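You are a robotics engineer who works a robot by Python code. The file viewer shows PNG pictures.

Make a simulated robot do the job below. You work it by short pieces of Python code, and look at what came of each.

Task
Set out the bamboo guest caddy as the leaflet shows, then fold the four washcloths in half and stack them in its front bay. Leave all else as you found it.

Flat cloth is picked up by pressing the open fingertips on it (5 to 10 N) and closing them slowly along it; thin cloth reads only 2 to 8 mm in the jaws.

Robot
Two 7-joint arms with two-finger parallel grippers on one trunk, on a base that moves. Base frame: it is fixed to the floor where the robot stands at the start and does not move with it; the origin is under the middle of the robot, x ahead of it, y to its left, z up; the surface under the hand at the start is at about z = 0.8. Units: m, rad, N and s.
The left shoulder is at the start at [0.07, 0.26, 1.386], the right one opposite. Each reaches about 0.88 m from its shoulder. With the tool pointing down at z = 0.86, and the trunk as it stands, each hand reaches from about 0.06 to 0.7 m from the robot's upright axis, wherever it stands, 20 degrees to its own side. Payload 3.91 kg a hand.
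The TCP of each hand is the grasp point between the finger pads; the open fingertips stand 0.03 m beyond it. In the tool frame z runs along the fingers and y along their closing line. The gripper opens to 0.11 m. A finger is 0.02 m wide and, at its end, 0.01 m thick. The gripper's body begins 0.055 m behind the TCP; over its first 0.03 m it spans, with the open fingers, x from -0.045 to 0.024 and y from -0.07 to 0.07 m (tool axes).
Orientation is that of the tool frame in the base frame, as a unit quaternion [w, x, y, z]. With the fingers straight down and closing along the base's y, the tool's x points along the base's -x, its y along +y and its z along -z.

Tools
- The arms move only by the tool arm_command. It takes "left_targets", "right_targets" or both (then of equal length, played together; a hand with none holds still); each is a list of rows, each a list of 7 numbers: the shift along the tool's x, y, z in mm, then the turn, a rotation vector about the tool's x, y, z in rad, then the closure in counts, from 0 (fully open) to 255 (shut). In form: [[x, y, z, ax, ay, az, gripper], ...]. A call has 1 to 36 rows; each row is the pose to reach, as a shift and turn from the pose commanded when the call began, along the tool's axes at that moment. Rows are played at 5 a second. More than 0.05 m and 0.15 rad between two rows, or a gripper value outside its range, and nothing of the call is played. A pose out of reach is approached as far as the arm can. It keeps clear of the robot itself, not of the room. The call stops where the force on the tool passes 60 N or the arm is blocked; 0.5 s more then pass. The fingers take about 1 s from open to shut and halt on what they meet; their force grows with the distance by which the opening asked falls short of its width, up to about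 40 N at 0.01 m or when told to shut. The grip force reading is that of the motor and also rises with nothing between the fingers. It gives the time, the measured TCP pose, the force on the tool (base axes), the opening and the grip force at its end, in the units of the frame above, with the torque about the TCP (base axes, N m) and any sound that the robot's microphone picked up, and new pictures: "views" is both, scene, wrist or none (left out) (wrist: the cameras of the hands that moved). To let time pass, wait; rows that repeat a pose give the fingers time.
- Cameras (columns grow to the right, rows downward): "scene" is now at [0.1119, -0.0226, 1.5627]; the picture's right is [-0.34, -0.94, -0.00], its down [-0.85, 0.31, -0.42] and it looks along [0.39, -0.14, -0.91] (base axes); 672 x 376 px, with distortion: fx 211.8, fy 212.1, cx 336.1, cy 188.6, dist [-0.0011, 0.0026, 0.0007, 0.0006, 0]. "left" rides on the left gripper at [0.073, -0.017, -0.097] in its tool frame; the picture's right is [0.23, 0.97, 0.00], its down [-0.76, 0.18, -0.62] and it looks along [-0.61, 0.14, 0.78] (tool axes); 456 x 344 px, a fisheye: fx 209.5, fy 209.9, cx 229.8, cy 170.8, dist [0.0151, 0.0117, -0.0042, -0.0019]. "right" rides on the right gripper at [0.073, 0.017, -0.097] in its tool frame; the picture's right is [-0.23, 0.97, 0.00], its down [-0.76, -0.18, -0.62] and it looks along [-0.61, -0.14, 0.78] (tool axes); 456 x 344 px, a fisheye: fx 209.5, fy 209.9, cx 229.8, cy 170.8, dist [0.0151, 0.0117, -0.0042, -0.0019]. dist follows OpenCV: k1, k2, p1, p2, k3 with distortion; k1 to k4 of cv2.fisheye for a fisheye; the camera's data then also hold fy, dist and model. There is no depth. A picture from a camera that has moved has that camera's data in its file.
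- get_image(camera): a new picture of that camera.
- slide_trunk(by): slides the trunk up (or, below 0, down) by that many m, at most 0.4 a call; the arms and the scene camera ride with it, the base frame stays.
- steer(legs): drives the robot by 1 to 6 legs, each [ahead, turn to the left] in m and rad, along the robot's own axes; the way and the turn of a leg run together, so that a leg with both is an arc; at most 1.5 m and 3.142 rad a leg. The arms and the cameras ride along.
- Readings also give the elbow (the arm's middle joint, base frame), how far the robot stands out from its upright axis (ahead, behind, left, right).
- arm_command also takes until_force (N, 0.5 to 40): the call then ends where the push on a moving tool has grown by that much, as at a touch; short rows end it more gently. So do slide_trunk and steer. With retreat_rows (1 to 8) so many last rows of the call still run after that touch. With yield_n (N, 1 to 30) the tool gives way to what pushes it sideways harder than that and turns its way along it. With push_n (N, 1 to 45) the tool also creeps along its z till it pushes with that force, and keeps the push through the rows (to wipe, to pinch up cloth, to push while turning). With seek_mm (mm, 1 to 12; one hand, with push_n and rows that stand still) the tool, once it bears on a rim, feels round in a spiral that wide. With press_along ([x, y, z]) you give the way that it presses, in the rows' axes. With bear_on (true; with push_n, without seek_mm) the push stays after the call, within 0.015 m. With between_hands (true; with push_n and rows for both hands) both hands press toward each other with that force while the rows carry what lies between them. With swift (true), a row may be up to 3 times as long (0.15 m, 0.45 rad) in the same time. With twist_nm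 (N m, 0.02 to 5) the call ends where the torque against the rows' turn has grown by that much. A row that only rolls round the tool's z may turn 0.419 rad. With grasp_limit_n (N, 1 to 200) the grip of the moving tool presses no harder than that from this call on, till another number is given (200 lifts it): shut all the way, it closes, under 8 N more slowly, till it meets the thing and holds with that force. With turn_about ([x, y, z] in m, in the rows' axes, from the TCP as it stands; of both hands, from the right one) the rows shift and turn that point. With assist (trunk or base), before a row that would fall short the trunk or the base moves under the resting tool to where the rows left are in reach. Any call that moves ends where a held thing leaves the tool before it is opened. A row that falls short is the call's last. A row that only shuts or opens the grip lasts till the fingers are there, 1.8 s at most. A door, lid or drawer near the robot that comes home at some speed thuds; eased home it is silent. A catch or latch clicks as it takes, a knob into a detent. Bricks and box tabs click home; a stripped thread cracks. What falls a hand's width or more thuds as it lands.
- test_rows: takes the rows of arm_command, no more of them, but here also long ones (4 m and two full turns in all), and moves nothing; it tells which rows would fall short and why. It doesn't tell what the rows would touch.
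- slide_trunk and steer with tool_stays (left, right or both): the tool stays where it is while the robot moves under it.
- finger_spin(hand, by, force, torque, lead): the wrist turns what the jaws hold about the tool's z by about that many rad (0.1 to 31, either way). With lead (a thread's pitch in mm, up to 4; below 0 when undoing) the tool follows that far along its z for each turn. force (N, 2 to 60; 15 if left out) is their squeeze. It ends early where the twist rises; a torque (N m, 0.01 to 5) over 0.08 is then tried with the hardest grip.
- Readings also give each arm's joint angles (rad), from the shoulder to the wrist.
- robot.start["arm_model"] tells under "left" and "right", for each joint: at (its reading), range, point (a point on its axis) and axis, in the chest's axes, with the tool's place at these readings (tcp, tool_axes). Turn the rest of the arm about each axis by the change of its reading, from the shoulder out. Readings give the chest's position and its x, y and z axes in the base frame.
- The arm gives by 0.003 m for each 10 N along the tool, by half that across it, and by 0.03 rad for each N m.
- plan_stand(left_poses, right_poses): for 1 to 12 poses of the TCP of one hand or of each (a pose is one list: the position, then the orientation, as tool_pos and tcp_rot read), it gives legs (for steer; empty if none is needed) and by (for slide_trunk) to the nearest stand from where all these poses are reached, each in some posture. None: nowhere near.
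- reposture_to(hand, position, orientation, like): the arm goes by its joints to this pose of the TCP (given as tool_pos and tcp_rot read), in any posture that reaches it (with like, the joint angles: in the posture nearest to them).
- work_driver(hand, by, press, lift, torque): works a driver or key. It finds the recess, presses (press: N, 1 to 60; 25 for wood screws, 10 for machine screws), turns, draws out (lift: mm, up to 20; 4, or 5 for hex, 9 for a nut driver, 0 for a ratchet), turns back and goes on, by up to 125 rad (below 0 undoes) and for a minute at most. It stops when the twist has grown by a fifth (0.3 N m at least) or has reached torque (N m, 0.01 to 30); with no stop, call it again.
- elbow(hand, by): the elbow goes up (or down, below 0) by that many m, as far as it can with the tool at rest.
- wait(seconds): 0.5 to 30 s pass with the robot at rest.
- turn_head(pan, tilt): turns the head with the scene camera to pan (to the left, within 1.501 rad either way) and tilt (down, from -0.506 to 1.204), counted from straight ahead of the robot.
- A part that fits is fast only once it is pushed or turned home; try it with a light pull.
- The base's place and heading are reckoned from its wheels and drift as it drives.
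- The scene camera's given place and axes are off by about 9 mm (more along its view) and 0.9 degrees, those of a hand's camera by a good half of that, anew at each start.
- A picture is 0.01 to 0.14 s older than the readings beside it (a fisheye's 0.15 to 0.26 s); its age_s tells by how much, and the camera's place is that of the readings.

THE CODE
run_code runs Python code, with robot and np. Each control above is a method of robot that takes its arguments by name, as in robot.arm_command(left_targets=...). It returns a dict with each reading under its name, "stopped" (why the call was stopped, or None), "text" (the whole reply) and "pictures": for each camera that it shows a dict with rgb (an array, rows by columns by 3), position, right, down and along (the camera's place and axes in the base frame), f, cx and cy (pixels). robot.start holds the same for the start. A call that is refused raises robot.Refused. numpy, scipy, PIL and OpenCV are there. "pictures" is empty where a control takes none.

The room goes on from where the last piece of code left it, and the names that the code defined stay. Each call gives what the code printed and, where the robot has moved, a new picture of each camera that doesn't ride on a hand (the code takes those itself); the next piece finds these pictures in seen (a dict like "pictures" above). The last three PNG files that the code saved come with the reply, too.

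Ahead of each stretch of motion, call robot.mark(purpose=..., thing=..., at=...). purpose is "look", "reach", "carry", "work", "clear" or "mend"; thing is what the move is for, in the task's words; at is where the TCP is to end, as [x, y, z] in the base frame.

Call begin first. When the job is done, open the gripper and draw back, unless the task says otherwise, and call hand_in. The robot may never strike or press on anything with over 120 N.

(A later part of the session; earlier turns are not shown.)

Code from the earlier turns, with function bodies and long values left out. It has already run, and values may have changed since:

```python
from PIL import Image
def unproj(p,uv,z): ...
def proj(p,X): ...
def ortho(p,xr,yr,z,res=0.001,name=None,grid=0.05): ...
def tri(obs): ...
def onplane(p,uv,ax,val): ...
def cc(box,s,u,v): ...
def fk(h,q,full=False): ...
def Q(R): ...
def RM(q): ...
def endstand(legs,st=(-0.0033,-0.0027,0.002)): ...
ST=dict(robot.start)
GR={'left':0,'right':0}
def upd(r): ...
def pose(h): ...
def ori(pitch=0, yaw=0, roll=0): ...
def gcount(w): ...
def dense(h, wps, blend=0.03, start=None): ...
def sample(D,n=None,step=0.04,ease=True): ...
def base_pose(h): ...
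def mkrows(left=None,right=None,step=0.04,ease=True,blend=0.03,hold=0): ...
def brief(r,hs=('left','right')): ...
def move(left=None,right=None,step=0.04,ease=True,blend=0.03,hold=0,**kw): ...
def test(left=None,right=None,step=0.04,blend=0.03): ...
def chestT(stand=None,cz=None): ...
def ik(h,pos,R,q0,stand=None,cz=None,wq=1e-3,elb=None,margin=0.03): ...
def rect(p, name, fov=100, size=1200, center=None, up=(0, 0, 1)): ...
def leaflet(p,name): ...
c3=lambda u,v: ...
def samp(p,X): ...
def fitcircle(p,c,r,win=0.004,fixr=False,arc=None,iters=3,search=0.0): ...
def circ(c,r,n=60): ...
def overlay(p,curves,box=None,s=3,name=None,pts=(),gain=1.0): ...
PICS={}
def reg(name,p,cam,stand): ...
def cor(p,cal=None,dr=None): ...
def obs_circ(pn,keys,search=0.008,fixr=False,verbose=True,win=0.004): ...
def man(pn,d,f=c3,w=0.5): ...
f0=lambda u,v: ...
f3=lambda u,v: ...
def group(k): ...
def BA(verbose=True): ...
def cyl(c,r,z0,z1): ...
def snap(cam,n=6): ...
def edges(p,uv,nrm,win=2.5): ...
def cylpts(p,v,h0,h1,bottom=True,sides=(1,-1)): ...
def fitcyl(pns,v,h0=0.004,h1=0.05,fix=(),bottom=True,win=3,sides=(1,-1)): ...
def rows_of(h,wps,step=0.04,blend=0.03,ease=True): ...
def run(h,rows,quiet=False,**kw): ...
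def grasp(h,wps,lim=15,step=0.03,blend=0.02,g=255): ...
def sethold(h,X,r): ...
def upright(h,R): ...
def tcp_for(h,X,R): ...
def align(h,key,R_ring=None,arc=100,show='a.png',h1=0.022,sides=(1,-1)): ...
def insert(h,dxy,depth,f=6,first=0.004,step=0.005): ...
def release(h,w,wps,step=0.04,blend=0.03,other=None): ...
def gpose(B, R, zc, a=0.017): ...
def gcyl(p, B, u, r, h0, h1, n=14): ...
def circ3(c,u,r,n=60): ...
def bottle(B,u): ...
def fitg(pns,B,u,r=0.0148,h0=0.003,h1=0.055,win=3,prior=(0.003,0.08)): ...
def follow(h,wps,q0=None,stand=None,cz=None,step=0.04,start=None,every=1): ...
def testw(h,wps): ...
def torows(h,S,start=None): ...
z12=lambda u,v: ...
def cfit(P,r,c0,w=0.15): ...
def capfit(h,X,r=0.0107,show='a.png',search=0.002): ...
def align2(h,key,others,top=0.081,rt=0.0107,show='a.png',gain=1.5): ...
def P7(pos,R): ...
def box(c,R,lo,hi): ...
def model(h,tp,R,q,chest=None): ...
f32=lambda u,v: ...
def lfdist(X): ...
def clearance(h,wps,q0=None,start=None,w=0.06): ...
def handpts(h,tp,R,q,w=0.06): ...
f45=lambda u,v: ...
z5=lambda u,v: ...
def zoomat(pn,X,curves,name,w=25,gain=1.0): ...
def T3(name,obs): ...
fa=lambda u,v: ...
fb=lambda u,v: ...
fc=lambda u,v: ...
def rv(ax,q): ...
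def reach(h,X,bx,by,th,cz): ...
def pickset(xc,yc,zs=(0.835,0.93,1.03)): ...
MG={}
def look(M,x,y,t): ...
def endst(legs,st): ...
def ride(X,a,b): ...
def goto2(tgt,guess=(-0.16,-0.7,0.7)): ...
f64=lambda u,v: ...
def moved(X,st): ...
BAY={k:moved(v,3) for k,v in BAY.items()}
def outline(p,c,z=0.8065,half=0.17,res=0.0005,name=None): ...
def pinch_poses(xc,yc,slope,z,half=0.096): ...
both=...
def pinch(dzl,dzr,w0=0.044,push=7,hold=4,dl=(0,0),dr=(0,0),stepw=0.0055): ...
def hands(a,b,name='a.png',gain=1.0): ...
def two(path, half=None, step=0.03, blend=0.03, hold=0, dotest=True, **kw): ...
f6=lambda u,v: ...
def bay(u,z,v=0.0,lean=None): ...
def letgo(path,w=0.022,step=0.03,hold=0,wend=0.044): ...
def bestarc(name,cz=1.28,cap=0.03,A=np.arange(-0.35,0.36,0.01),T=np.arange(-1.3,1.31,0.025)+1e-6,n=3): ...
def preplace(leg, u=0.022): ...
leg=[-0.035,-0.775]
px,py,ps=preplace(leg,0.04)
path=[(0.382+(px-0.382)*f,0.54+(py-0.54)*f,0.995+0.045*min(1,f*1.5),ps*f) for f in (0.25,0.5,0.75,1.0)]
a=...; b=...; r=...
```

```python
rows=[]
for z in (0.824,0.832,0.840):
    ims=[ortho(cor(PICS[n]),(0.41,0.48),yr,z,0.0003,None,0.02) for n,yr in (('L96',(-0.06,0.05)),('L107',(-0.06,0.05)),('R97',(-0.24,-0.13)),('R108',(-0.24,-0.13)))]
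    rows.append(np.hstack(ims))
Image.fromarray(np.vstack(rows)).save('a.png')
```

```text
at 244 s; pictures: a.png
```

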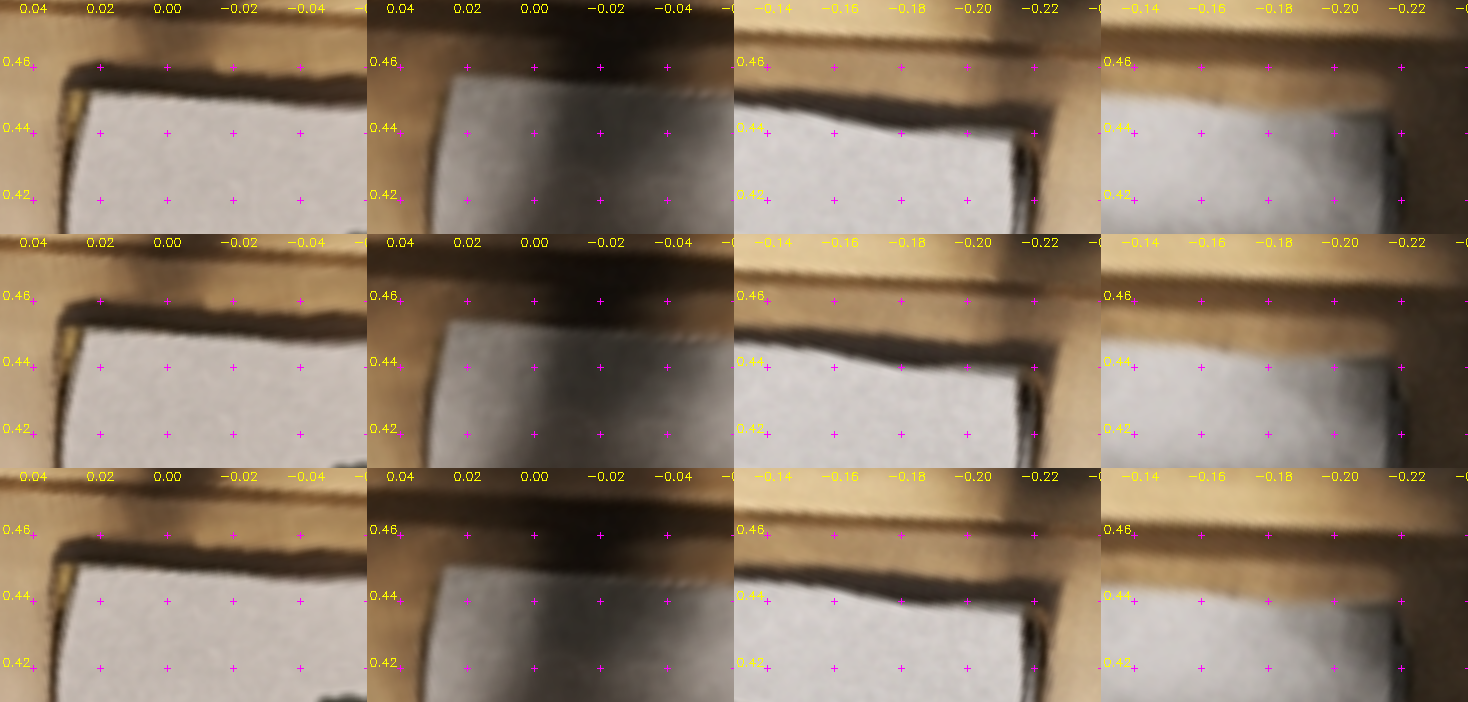

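```python
def tworows(path,half=0.095,step=0.03,blend=0.03):
    wl=[];wr=[]
    for w in path:
        (a,Ra),(b,Rb_)=pinch_poses(w[0],w[1],w[3],w[2],half); wl.append((a,Ra));wr.append((b,Rb_))
    Dl=dense('left',wl,blend);Dr=dense('right',wr,blend)
    n=max(len(sample(Dl,None,step)[0]),len(sample(Dr,None,step)[0]))
    return dict(left_targets=torows('left',sample(Dl,n,step)),right_targets=torows('right',sample(Dr,n,step)))
full=[bay(0.157,1.002),bay(0.153,0.987),bay(0.136,0.968),bay(0.086,0.918),bay(0.056,0.885),bay(0.045,0.869),bay(0.029,0.885),bay(0.027,0.91),bay(0.04,0.985)]
rw=tworows(full,step=0.025,blend=0.005); print(len(rw['left_targets'])); t=robot.test_rows(**rw); print(t['text'])
if 'every row' in t['text']:
    robot.mark(purpose='carry',thing='white washcloth',at=[0.343,0.005,0.869])
    r=two([bay(0.13,1.015,0.001),bay(0.157,1.0,0.001)],half=0.095,step=0.02,hold=1)
    a=snap('left');b=snap('right')
    both(a,b,(0.38,-0.09),'a.png',z=0.845,half=0.2)
    Image.fromarray(np.hstack([PICS[a]['rgb'],PICS[b]['rgb']]).astype(np.uint8)).resize((1824,688),Image.LANCZOS).save('b.png')
```

```text
19
every row is in reach
t 247.6 stopped: None | base [-0.063, 0.1368, -0.198] chest z 1.284
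  left [0.4548, 0.001, 0.9998] [0.001, 0.724, 0.69, -0.002] F [0.5, -0.4, -0.5] M [0.01, 0.07, 0.14] w 0.0039 g 39.8 elb [0.4, 0.224, 1.34] q [1.758, -0.155, -1.997, 1.3, -1.171, 0.298, 1.63]
  right [0.4465, -0.189, 1.0003] [0.002, -0.69, 0.724, 0.001] F [0.1, 0.5, -0.1] M [-0.04, 0.02, 0.12] w 0.0039 g 40.0 elb [0.271, -0.324, 1.358] q [1.826, 0.417, -2.117, 1.606, -1.115, 0.216, 1.023]
  ! left joints allow a turn about the tool's z of: [5.061, -1.396]
  ! right joints allow a turn about the tool's z of: [2.094, -4.189]
at 248 s; pictures: scene, a.png, b.png
```

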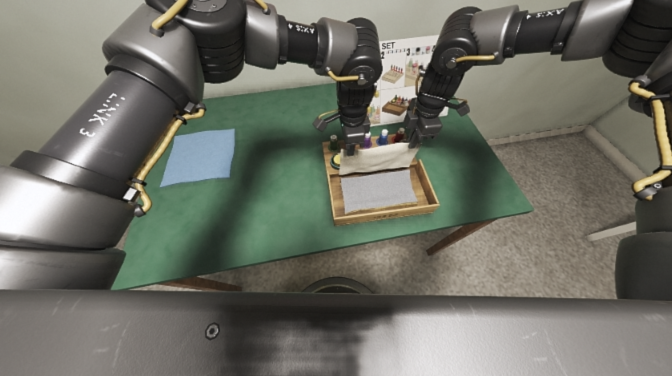

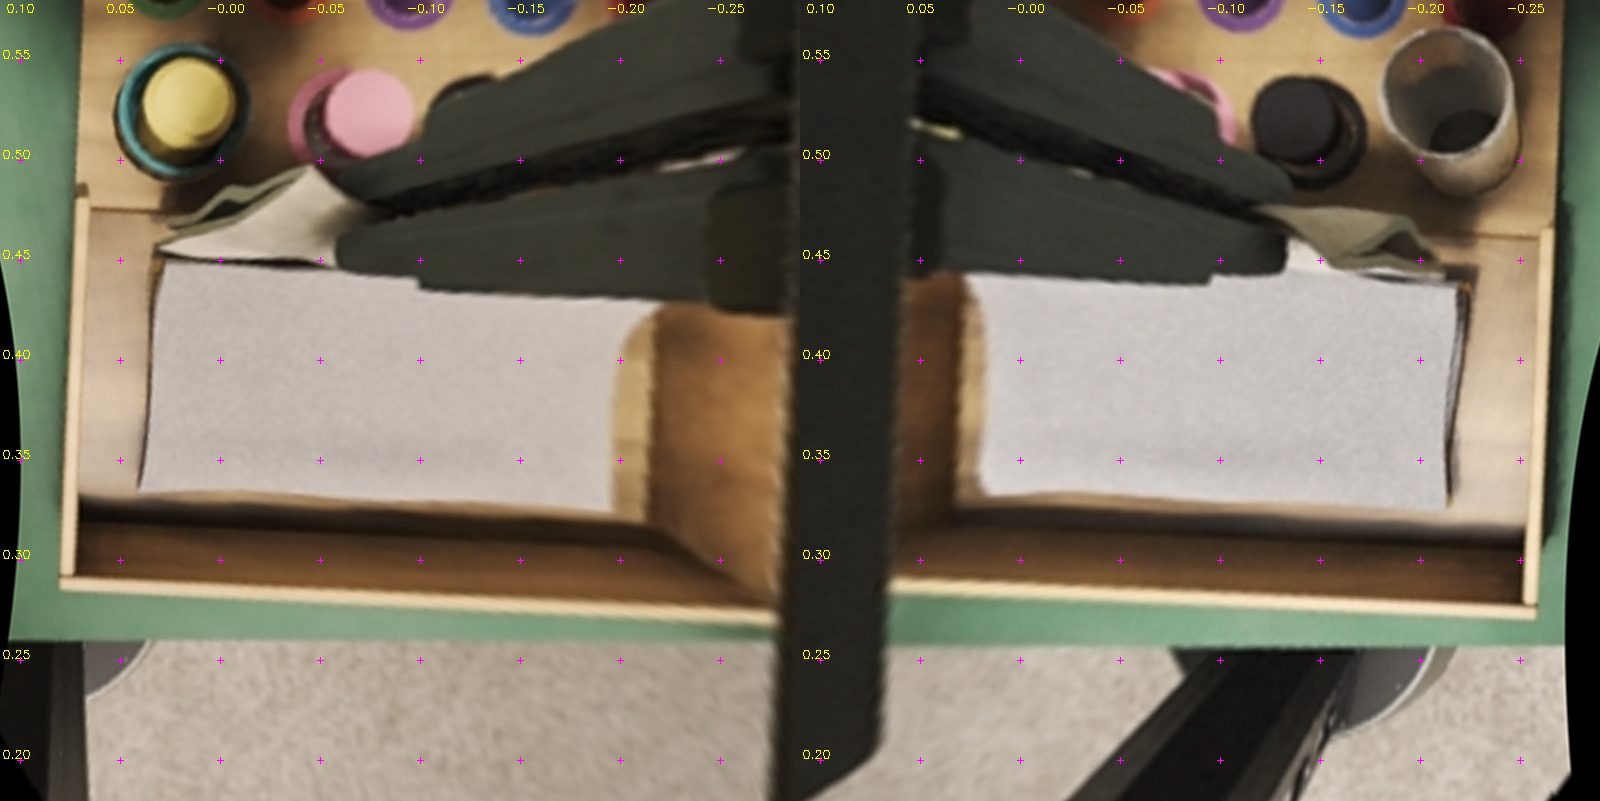

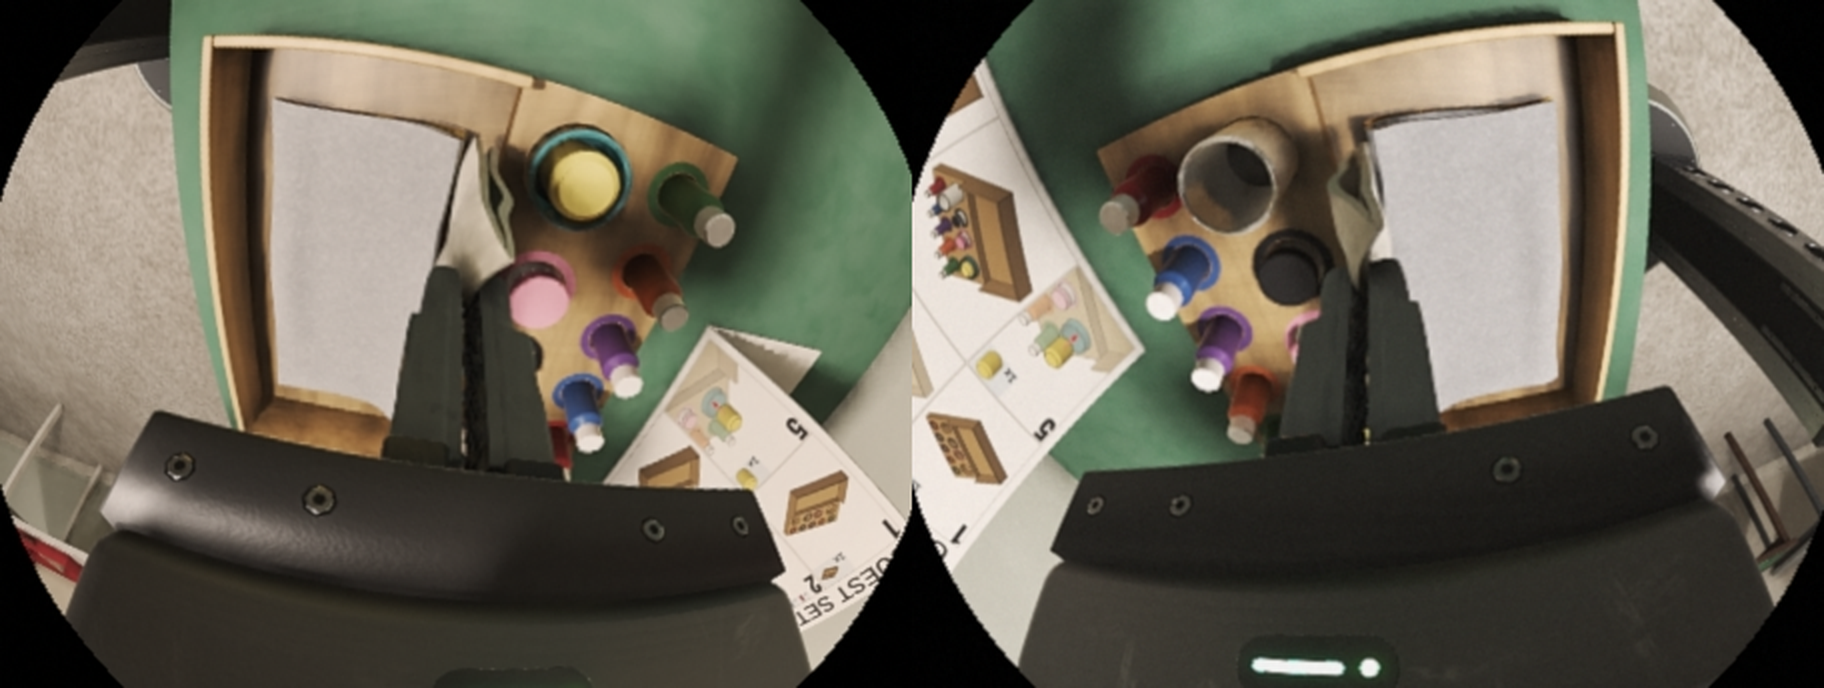

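```python
robot.mark(purpose='carry',thing='white washcloth',at=[0.343,0.005,0.869])
r=two([bay(0.147,0.99,0.001),bay(0.133,0.968,0.001),bay(0.085,0.918,0.001),bay(0.056,0.885,0.001),bay(0.045,0.87,0.001)],half=0.095,step=0.014,blend=0.015,hold=1)
a=snap('left');b=snap('right')
both(a,b,(0.38,-0.09),'a.png',z=0.842,half=0.2)
Image.fromarray(np.hstack([PICS[a]['rgb'],PICS[b]['rgb']]).astype(np.uint8)).resize((1824,688),Image.LANCZOS).save('b.png')
```

```text
t 251.4 stopped: None | base [-0.063, 0.1368, -0.198] chest z 1.2846
  left [0.344, 0.0063, 0.8709] [-0.001, 0.723, 0.691, 0.002] F [0.8, -0.5, 0.7] M [0.0, 0.02, 0.09] w 0.0039 g 40.1 elb [0.393, 0.207, 1.247] q [1.508, -0.208, -2.063, 1.517, -1.094, -0.038, 1.887]
  right [0.3346, -0.1843, 0.8705] [-0.001, -0.691, 0.723, -0.002] F [0.0, 0.9, 0.8] M [-0.02, -0.01, 0.1] w 0.0039 g 40.0 elb [0.255, -0.359, 1.27] q [1.58, 0.522, -2.189, 1.897, -0.983, -0.182, 1.162]
  ! left joints allow a turn about the tool's z of: [5.061, -1.222]
  ! right joints allow a turn about the tool's z of: [1.92, -4.189]
at 251 s; pictures: scene, a.png, b.png
```

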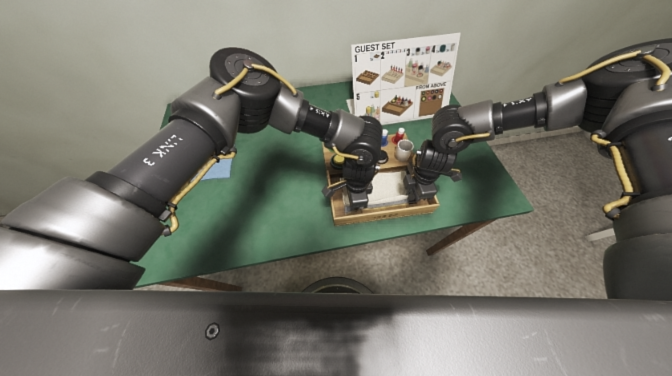

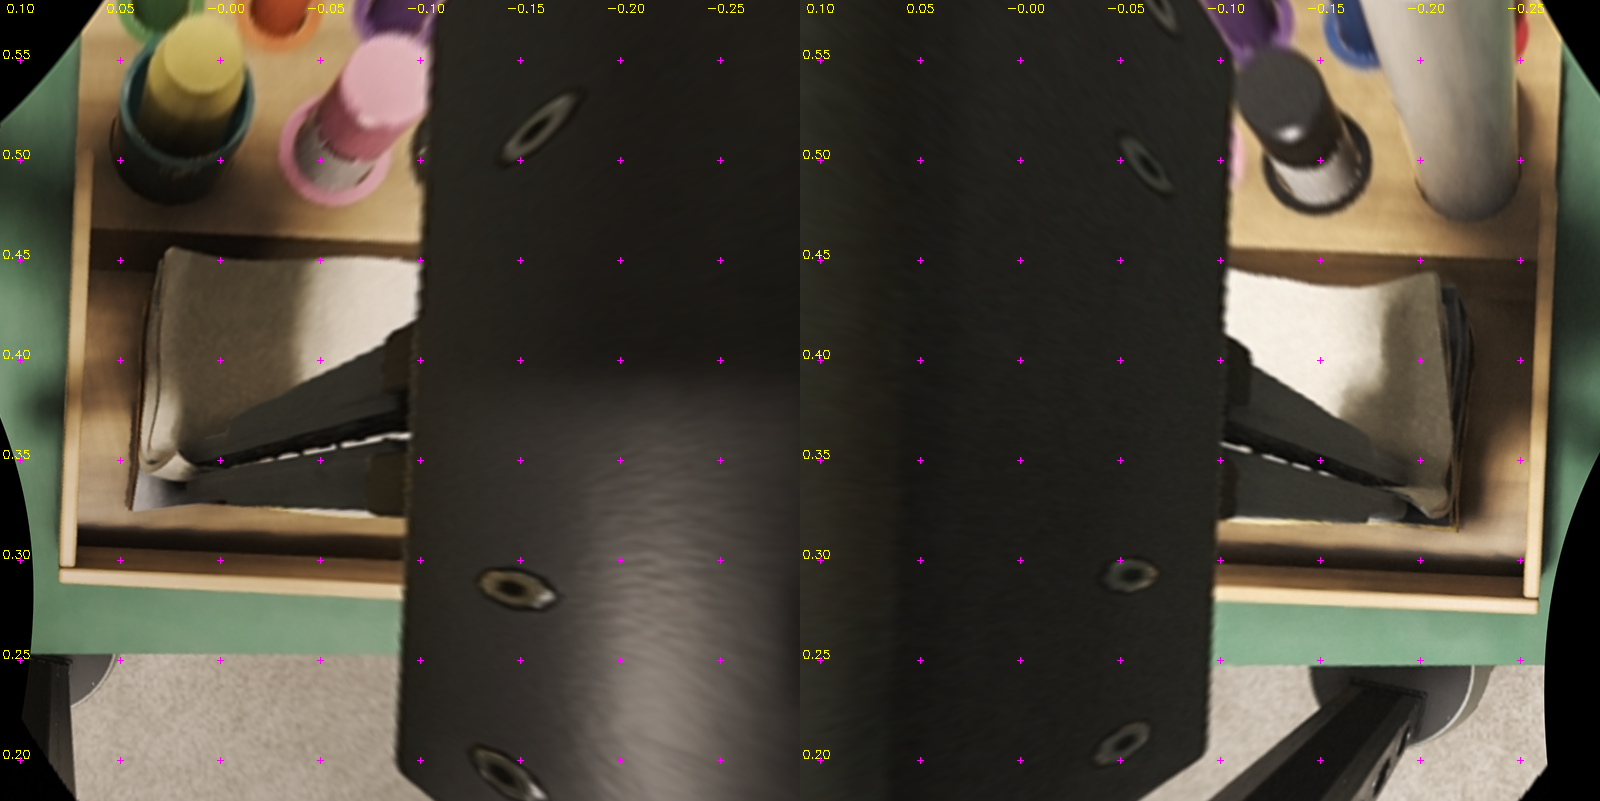

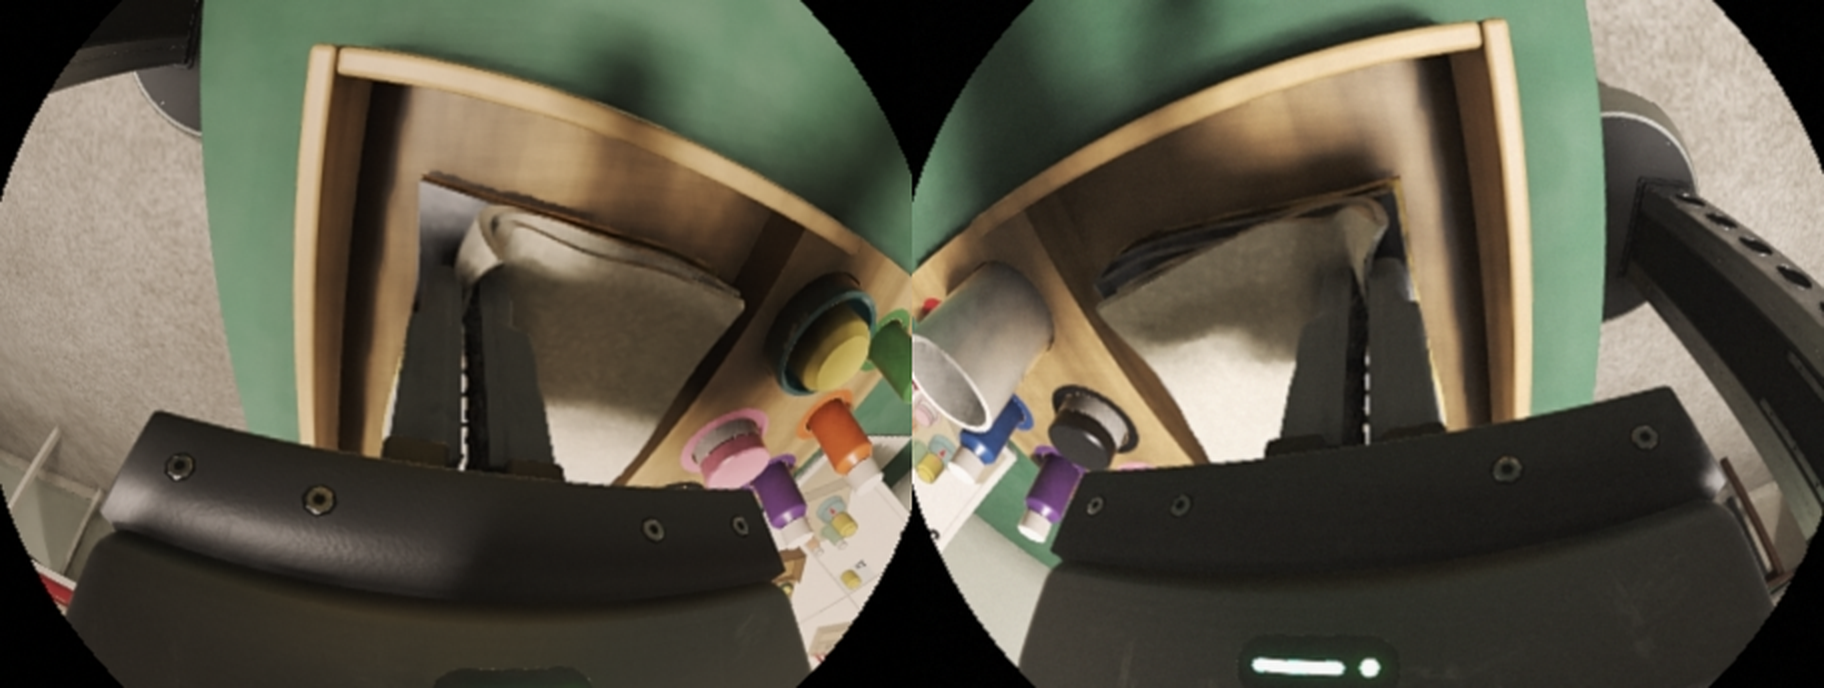

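```python
def letgo2(path,w=0.021,hold=1):
    pl,Rl_=pose('left');pr,Rr_=pose('right'); out={}; e=(BAY['BR']+BAY['BL']-BAY['FR']-BAY['FL']); e=-np.r_[e/np.linalg.norm(e),0]
    for h,p_,R in(('left',pl,Rl_),('right',pr,Rr_)):
        rows=[]
        for du,dz,ww in path:
            rows.append([float(x) for x in R.T@(e*du+[0,0,dz])*1000]+[0,0,0,gcount(ww)])
        out[h+'_targets']=rows+[rows[-1]]*hold; GR[h]=rows[-1][6]
    t=robot.test_rows(**out)
    if 'every row' not in t['text']: print('NOT MOVED',t['text']); return None
    r=upd(robot.arm_command(**out)); brief(r); return r
robot.mark(purpose='clear',thing='white washcloth',at=[0.365,0.005,0.985])
r=letgo2([(0.004,0,0.021),(0.009,0.002,0.021),(0.014,0.012,0.021),(0.017,0.036,0.021),(0.010,0.07,0.033),(-0.008,0.1,0.044),(-0.02,0.114,0.044)])
a=snap('left');b=snap('right')
both(a,b,(0.38,-0.09),'a.png',z=0.842,half=0.2)
Image.fromarray(np.hstack([PICS[a]['rgb'],PICS[b]['rgb']]).astype(np.uint8)).resize((1824,688),Image.LANCZOS).save('b.png')
bestarc('blue',n=5)
```

```text
t 253.4 stopped: None | base [-0.063, 0.1368, -0.198] chest z 1.2844
  left [0.3643, 0.0061, 0.9843] [0.0, 0.723, 0.691, 0.002] F [0.6, -0.1, -0.6] M [0.0, 0.09, 0.01] w 0.0439 g 0.1 elb [0.401, 0.225, 1.331] q [1.726, -0.15, -1.913, 1.628, -1.201, 0.129, 1.932]
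  right [0.355, -0.1847, 0.9839] [-0.002, -0.691, 0.723, 0.002] F [0.0, 0.4, 0.0] M [-0.04, 0.02, 0.0] w 0.0439 g 0.0 elb [0.244, -0.364, 1.353] q [1.822, 0.545, -2.114, 1.99, -1.114, 0.042, 1.239]
  ! left joints allow a turn about the tool's z of: [3.84, -1.047]
  ! right joints allow a turn about the tool's z of: [1.745, -4.189]
blue leg 0.27 0.675 -> 0.199 0.174 0.477 margin 0.018
blue leg 0.27 0.7 -> 0.198 0.177 0.502 margin 0.018
blue leg 0.26 0.7 -> 0.189 0.175 0.502 margin 0.015
blue leg 0.26 0.675 -> 0.19 0.172 0.477 margin 0.014
blue leg 0.0 0.0 -> -0.063 0.137 -0.198 margin 0.0
at 253 s; pictures: scene, a.png, b.png
```

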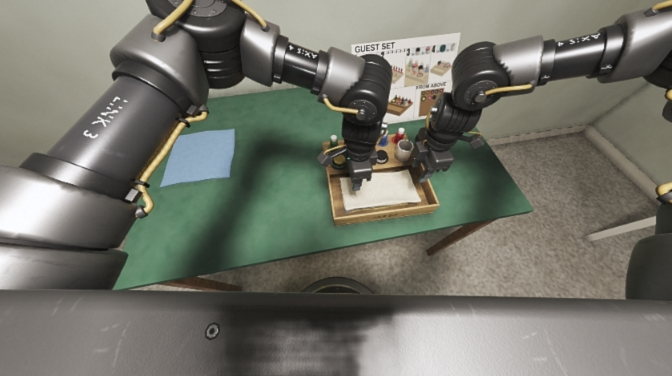

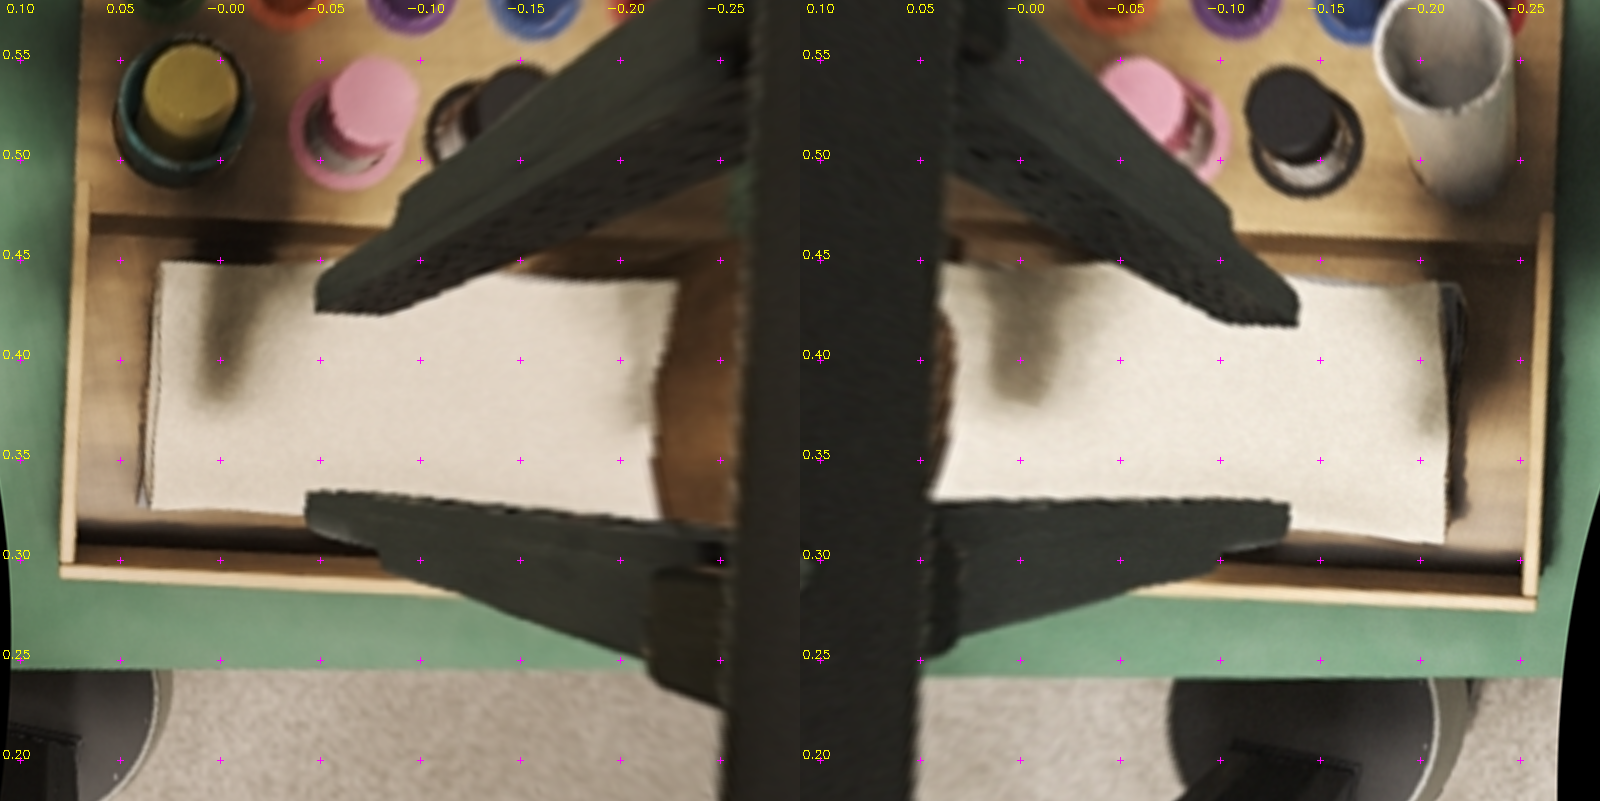

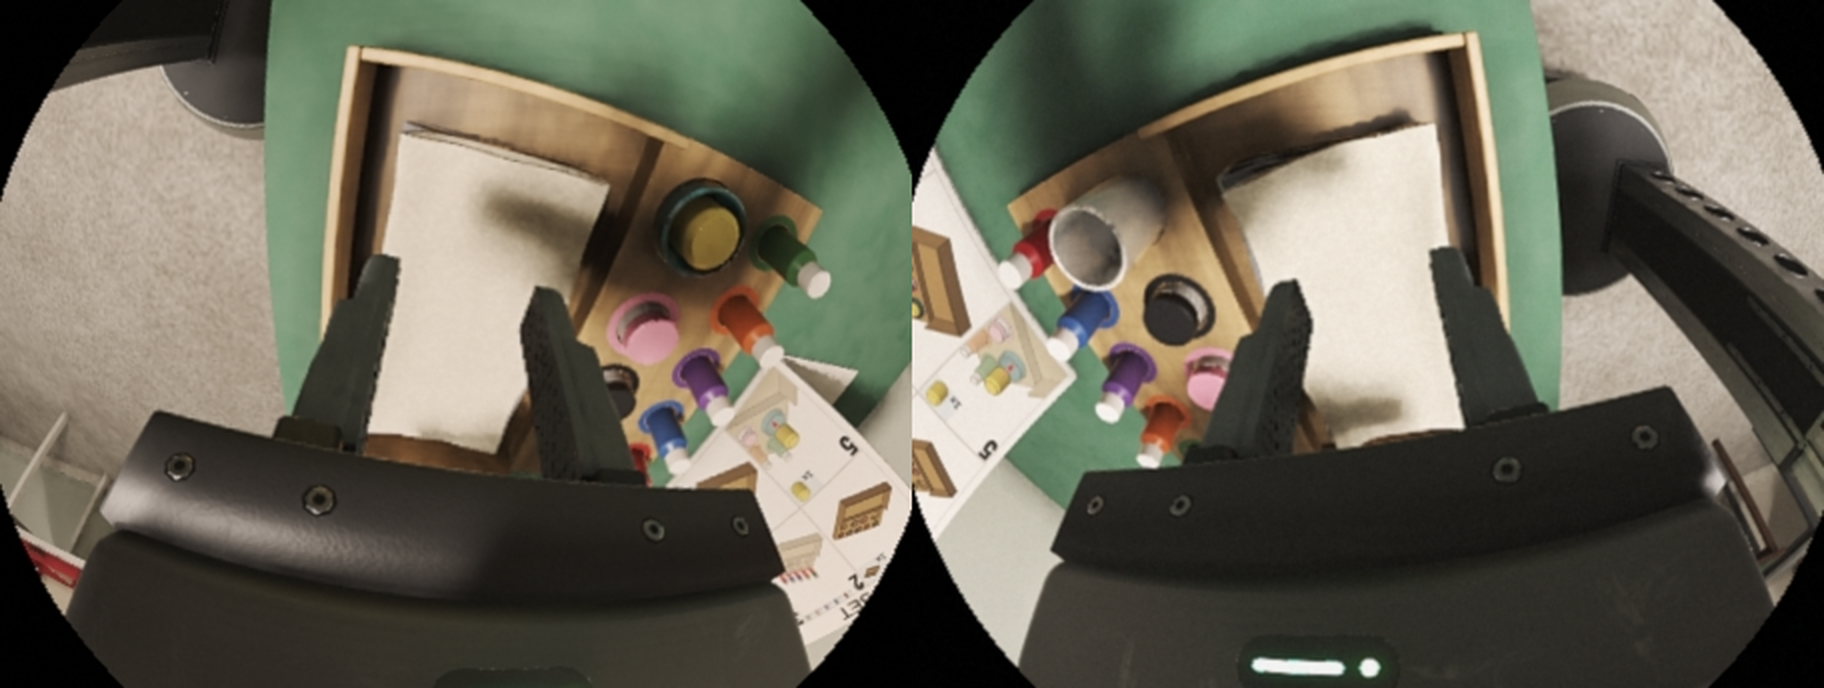

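```python
print({k:v for k,v in ST.items() if 'stand' in k or 'robot' in k})
print([k for k in MG])
st=np.array(ST['robot x, y, heading'])
for cz in sorted({k[1] for k in MG if k[0]=='blue'}):
    print('cz',cz)
    for X in (0.10,0.12,0.14,0.16,0.18,0.2):
        Ys,Ts=np.meshgrid(np.arange(0.1,0.5,0.01),np.arange(-0.2,1.0,0.025))
        m=look(MG['blue',cz],np.full_like(Ys,X),Ys,Ts)
        ok=m>=0.02
        if ok.any():
            ymin=Ys[ok].min(); print(X,'ymin',round(ymin,2),'T',Ts[ok&(Ys==ymin)].round(2),'max',m.max().round(3))
        else: print(X,'none',m.max())
```

```text
{'robot x, y, heading': [-0.063, 0.1368, -0.198], 'stands out': [0.53, 0.28, 0.32, 0.51]}
[('yellow', 1.28), ('grey', 1.28), ('white', 1.28), ('blue', 1.28), ('bay', 1.28), ('yellow', 1.34), ('grey', 1.34), ('white', 1.34), ('blue', 1.34), ('bay', 1.34), ('yellow', 1.4), ('grey', 1.4), ('white', 1.4), ('blue', 1.4), ('bay', 1.4)]
cz 1.28
0.1 ymin 0.34 T [0.25 0.27] max 0.05
0.12 ymin 0.3 T [0.3  0.32] max 0.06
0.14 ymin 0.26 T [0.35 0.37] max 0.072
0.16 ymin 0.24 T [0.4  0.42] max 0.081
0.18 ymin 0.21 T [0.45 0.47] max 0.09
0.2 ymin 0.19 T [0.45 0.47 0.5  0.52] max 0.098
cz 1.34
0.1 ymin 0.41 T [0.15 0.17] max 0.032
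0.12 ymin 0.35 T [0.25 0.27] max 0.044
0.14 ymin 0.3 T [0.3  0.32] max 0.058
0.16 ymin 0.27 T [0.35 0.37] max 0.07
0.18 ymin 0.25 T [0.4  0.42] max 0.078
0.2 ymin 0.22 T [0.45 0.47] max 0.09
cz 1.4
0.1 none 0.01
0.12 ymin 0.48 T [0.1  0.12] max 0.021
0.14 ymin 0.39 T [0.2  0.22] max 0.034
0.16 ymin 0.36 T [0.25 0.27] max 0.045
0.18 ymin 0.31 T [0.3  0.32] max 0.059
0.2 ymin 0.28 T [0.35 0.37] max 0.072
at 253 s; pictures: none, as the robot has not moved
```

```python
legs=[[0.03,0.63],[0.225,0.0]]
en=endst(legs,ST['robot x, y, heading']); print(en, look(MG['blue',1.28],en[:1],en[1:2],en[2:]))
robot.mark(purpose='reach',thing='blue washcloth',at=[0.686,0.648,0.846])
r=upd(robot.steer(legs=legs)); brief(r); print(r['text'][:600])
s=snap('scene'); a=snap('left'); b=snap('right')
Image.fromarray(ortho(cor(PICS[s]),(0.45,0.9),(0.3,0.8),0.8065,0.0008,None,0.05)).save('b.png')
both(a,b,(0.684,0.551),'a.png')
```

```text
[0.1706339  0.23444915 0.432     ] [0.02061553]
t 257.5 stopped: None | base [0.1664, 0.234, 0.421] chest z 1.2844
  left [0.5919, 0.3726, 0.985] [-0.001, 0.476, 0.879, 0.002] F [0.5, 0.4, -0.4] M [-0.06, 0.07, 0.0] w 0.0439 g 0.0 elb [0.495, 0.572, 1.331] q [1.726, -0.15, -1.913, 1.628, -1.203, 0.131, 1.932]
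  right [0.6963, 0.2127, 0.9844] [0.001, 0.88, -0.474, 0.0] F [0.2, 0.2, 0.0] M [-0.03, 0.05, 0.0] w 0.0439 g 0.1 elb [0.711, 0.003, 1.353] q [1.822, 0.545, -2.112, 1.99, -1.115, 0.038, 1.234]
clock: 257.5
left_tool_pos: [0.5919, 0.3726, 0.985]
left_tcp_rot: [-0.001, 0.476, 0.879, 0.002]
left_contact_force: [0.5, 0.4, -0.4]
left_moment: [-0.06, 0.07, 0.0]
left_width: 0.0439
left_grasp_force: 0.0
left_joint angles: [1.726, -0.15, -1.913, 1.628, -1.203, 0.131, 1.932]
left_elbow: [0.495, 0.572, 1.331]
right_tool_pos: [0.6963, 0.2127, 0.9844]
right_tcp_rot: [0.001, 0.88, -0.474, 0.0]
right_contact_force: [0.2, 0.2, 0.0]
right_moment: [-0.03, 0.05, 0.0]
right_width: 0.0439
right_grasp_force: 0.1
right_joint angles: [1.822, 0.545, -2.112, 1.99, -1.115, 0.038, 1.234]
right_elbow: [0.711, 0
at 257 s; pictures: scene, b.png, a.png
```

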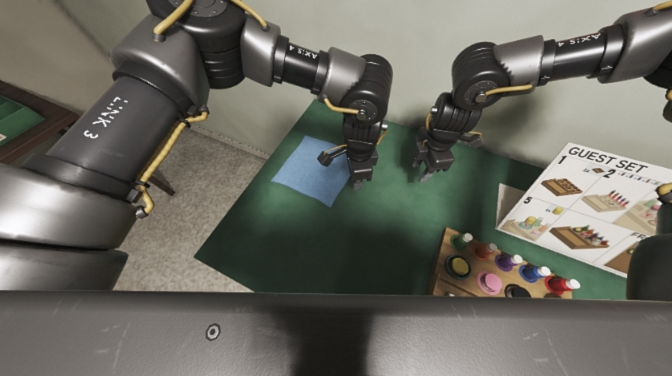

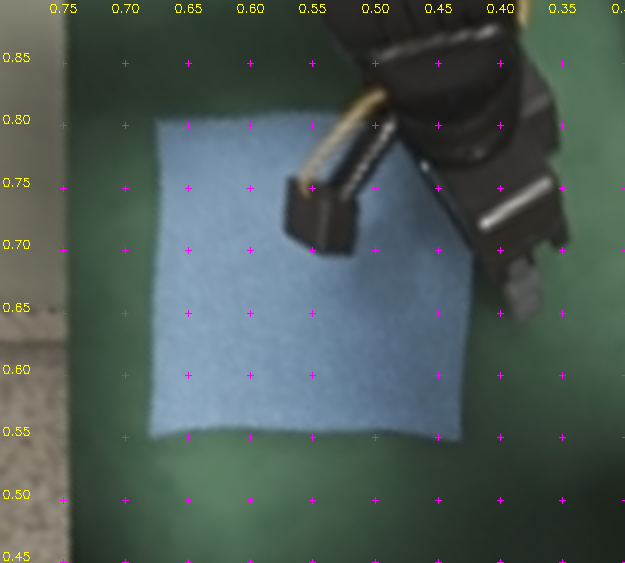

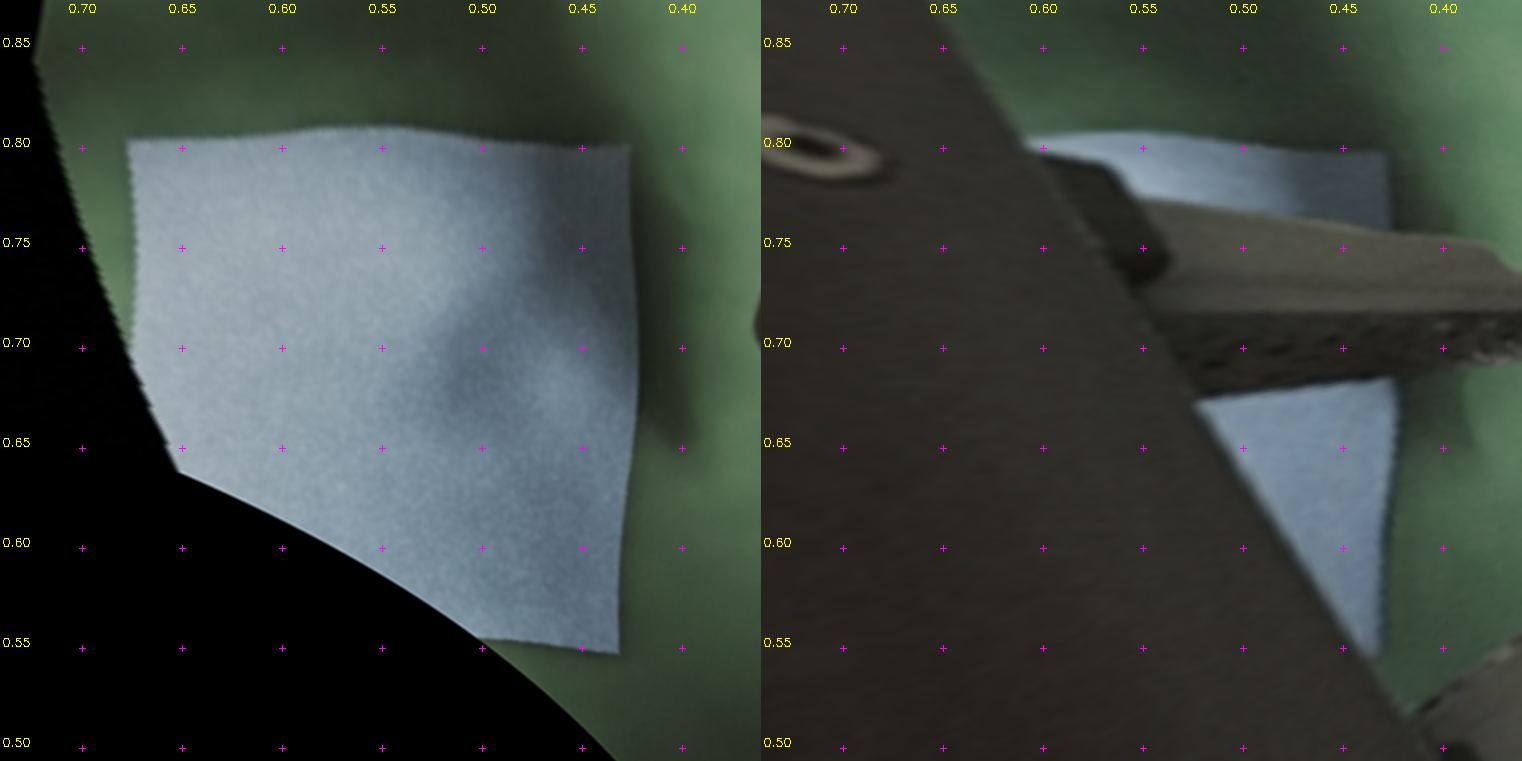

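```python
robot.mark(purpose='reach',thing='blue washcloth',at=[0.679,0.648,0.846])
r=two([(0.672,0.525,0.925,-3),(0.677,0.553,0.88,1.2),(0.677,0.553,0.846,1.2)],half=0.096,step=0.035,hold=2)
a=snap('left');b=snap('right');both(a,b,(0.677,0.552),'a.png')
```

```text
t 260.3 stopped: None | base [0.1664, 0.234, 0.421] chest z 1.2848
  left [0.6799, 0.6496, 0.8454] [0.001, 0.715, 0.699, 0.0] F [0.5, 0.4, -0.6] M [-0.06, 0.07, 0.01] w 0.0439 g 0.1 elb [0.465, 0.658, 1.223] q [1.457, 0.077, -2.218, 0.857, -0.974, 0.318, 0.471]
  right [0.6756, 0.4573, 0.845] [0.001, -0.701, 0.713, -0.002] F [0.0, 0.5, 0.0] M [-0.06, 0.01, -0.01] w 0.0439 g 0.1 elb [0.637, 0.251, 1.221] q [1.44, -0.152, -2.112, 1.026, -1.058, 0.141, 1.691]
  ! left joints allow a turn about the tool's z of: [3.665, -3.142]
  ! right joints allow a turn about the tool's z of: [1.745, -5.061]
at 260 s; pictures: scene, a.png
```

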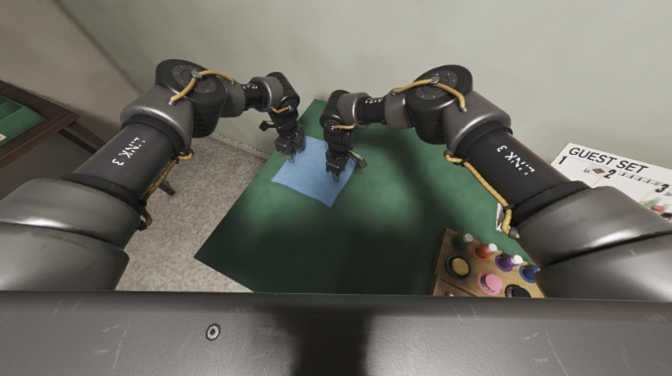

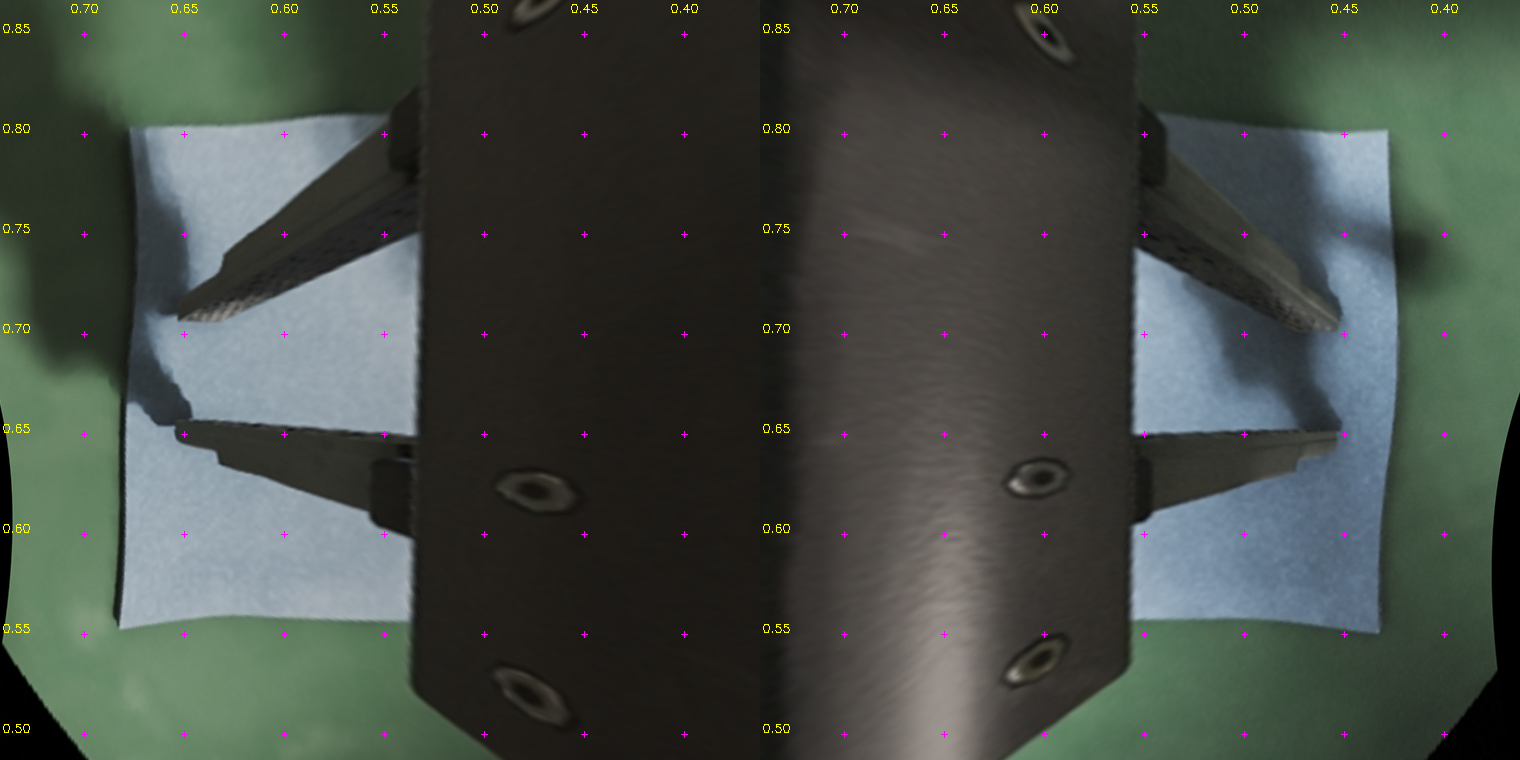

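```python
robot.mark(purpose='work',thing='blue washcloth',at=[0.68,0.649,0.833])
r=pinch(0.007,0.007,hold=5,dl=(0,-0.001),dr=(0.001,-0.001))
a=snap('left');b=snap('right')
Image.fromarray(np.hstack([PICS[a]['rgb'],PICS[b]['rgb']]).astype(np.uint8)).resize((1824,688),Image.LANCZOS).save('a.png')
if r['stopped'] is None and 0.003<r['left_width']<0.007 and 0.003<r['right_width']<0.007:
    robot.mark(purpose='work',thing='blue washcloth',at=[0.675,0.635,0.995])
    r=two([(0.678,0.552,0.93,1.2),(0.675,0.54,0.995,0)],half=0.095,step=0.025)
    a=snap('left');b=snap('right')
    Image.fromarray(np.hstack([PICS[a]['rgb'],PICS[b]['rgb']]).astype(np.uint8)).resize((1824,688),Image.LANCZOS).save('b.png')
```

```text
t 265.0 stopped: None | base [0.1664, 0.234, 0.421] chest z 1.2849
  left [0.68, 0.6475, 0.8334] [0.001, 0.714, 0.7, 0.003] F [0.5, 0.7, 6.3] M [-0.06, 0.1, 0.0] w 0.0042 g 36.8 elb [0.466, 0.65, 1.212] q [1.428, 0.058, -2.227, 0.81, -0.962, 0.318, 0.461]
  right [0.6758, 0.4563, 0.8332] [0.003, -0.699, 0.715, 0.001] F [-0.2, 1.5, 8.6] M [-0.01, -0.02, -0.01] w 0.0042 g 39.2 elb [0.635, 0.251, 1.21] q [1.412, -0.155, -2.117, 0.991, -1.04, 0.136, 1.674]
  ! left joints allow a turn about the tool's z of: [3.665, -3.142]
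  ! right joints allow a turn about the tool's z of: [1.745, -4.887]
t 267.2 stopped: None | base [0.1664, 0.234, 0.421] chest z 1.2856
  left [0.676, 0.6364, 0.9911] [-0.001, 0.708, 0.706, -0.002] F [0.6, 0.1, -0.8] M [-0.08, 0.1, -0.02] w 0.0042 g 36.8 elb [0.452, 0.689, 1.326] q [1.716, 0.173, -2.059, 1.154, -1.201, 0.319, 0.578]
  right [0.677, 0.4457, 0.9913] [-0.003, -0.706, 0.708, -0.002] F [-0.2, 0.8, -0.2] M [-0.06, -0.02, -0.02] w 0.0042 g 39.2 elb [0.663, 0.219, 1.324] q [1.7, -0.04, -1.936, 1.316, -1.25, 0.22, 1.791]
  ! left joints allow a turn about the tool's z of: [3.84, -2.443]
  ! right joints allow a turn about the tool's z of: [1.222, -5.061]
at 268 s; pictures: scene, a.png, b.png
```

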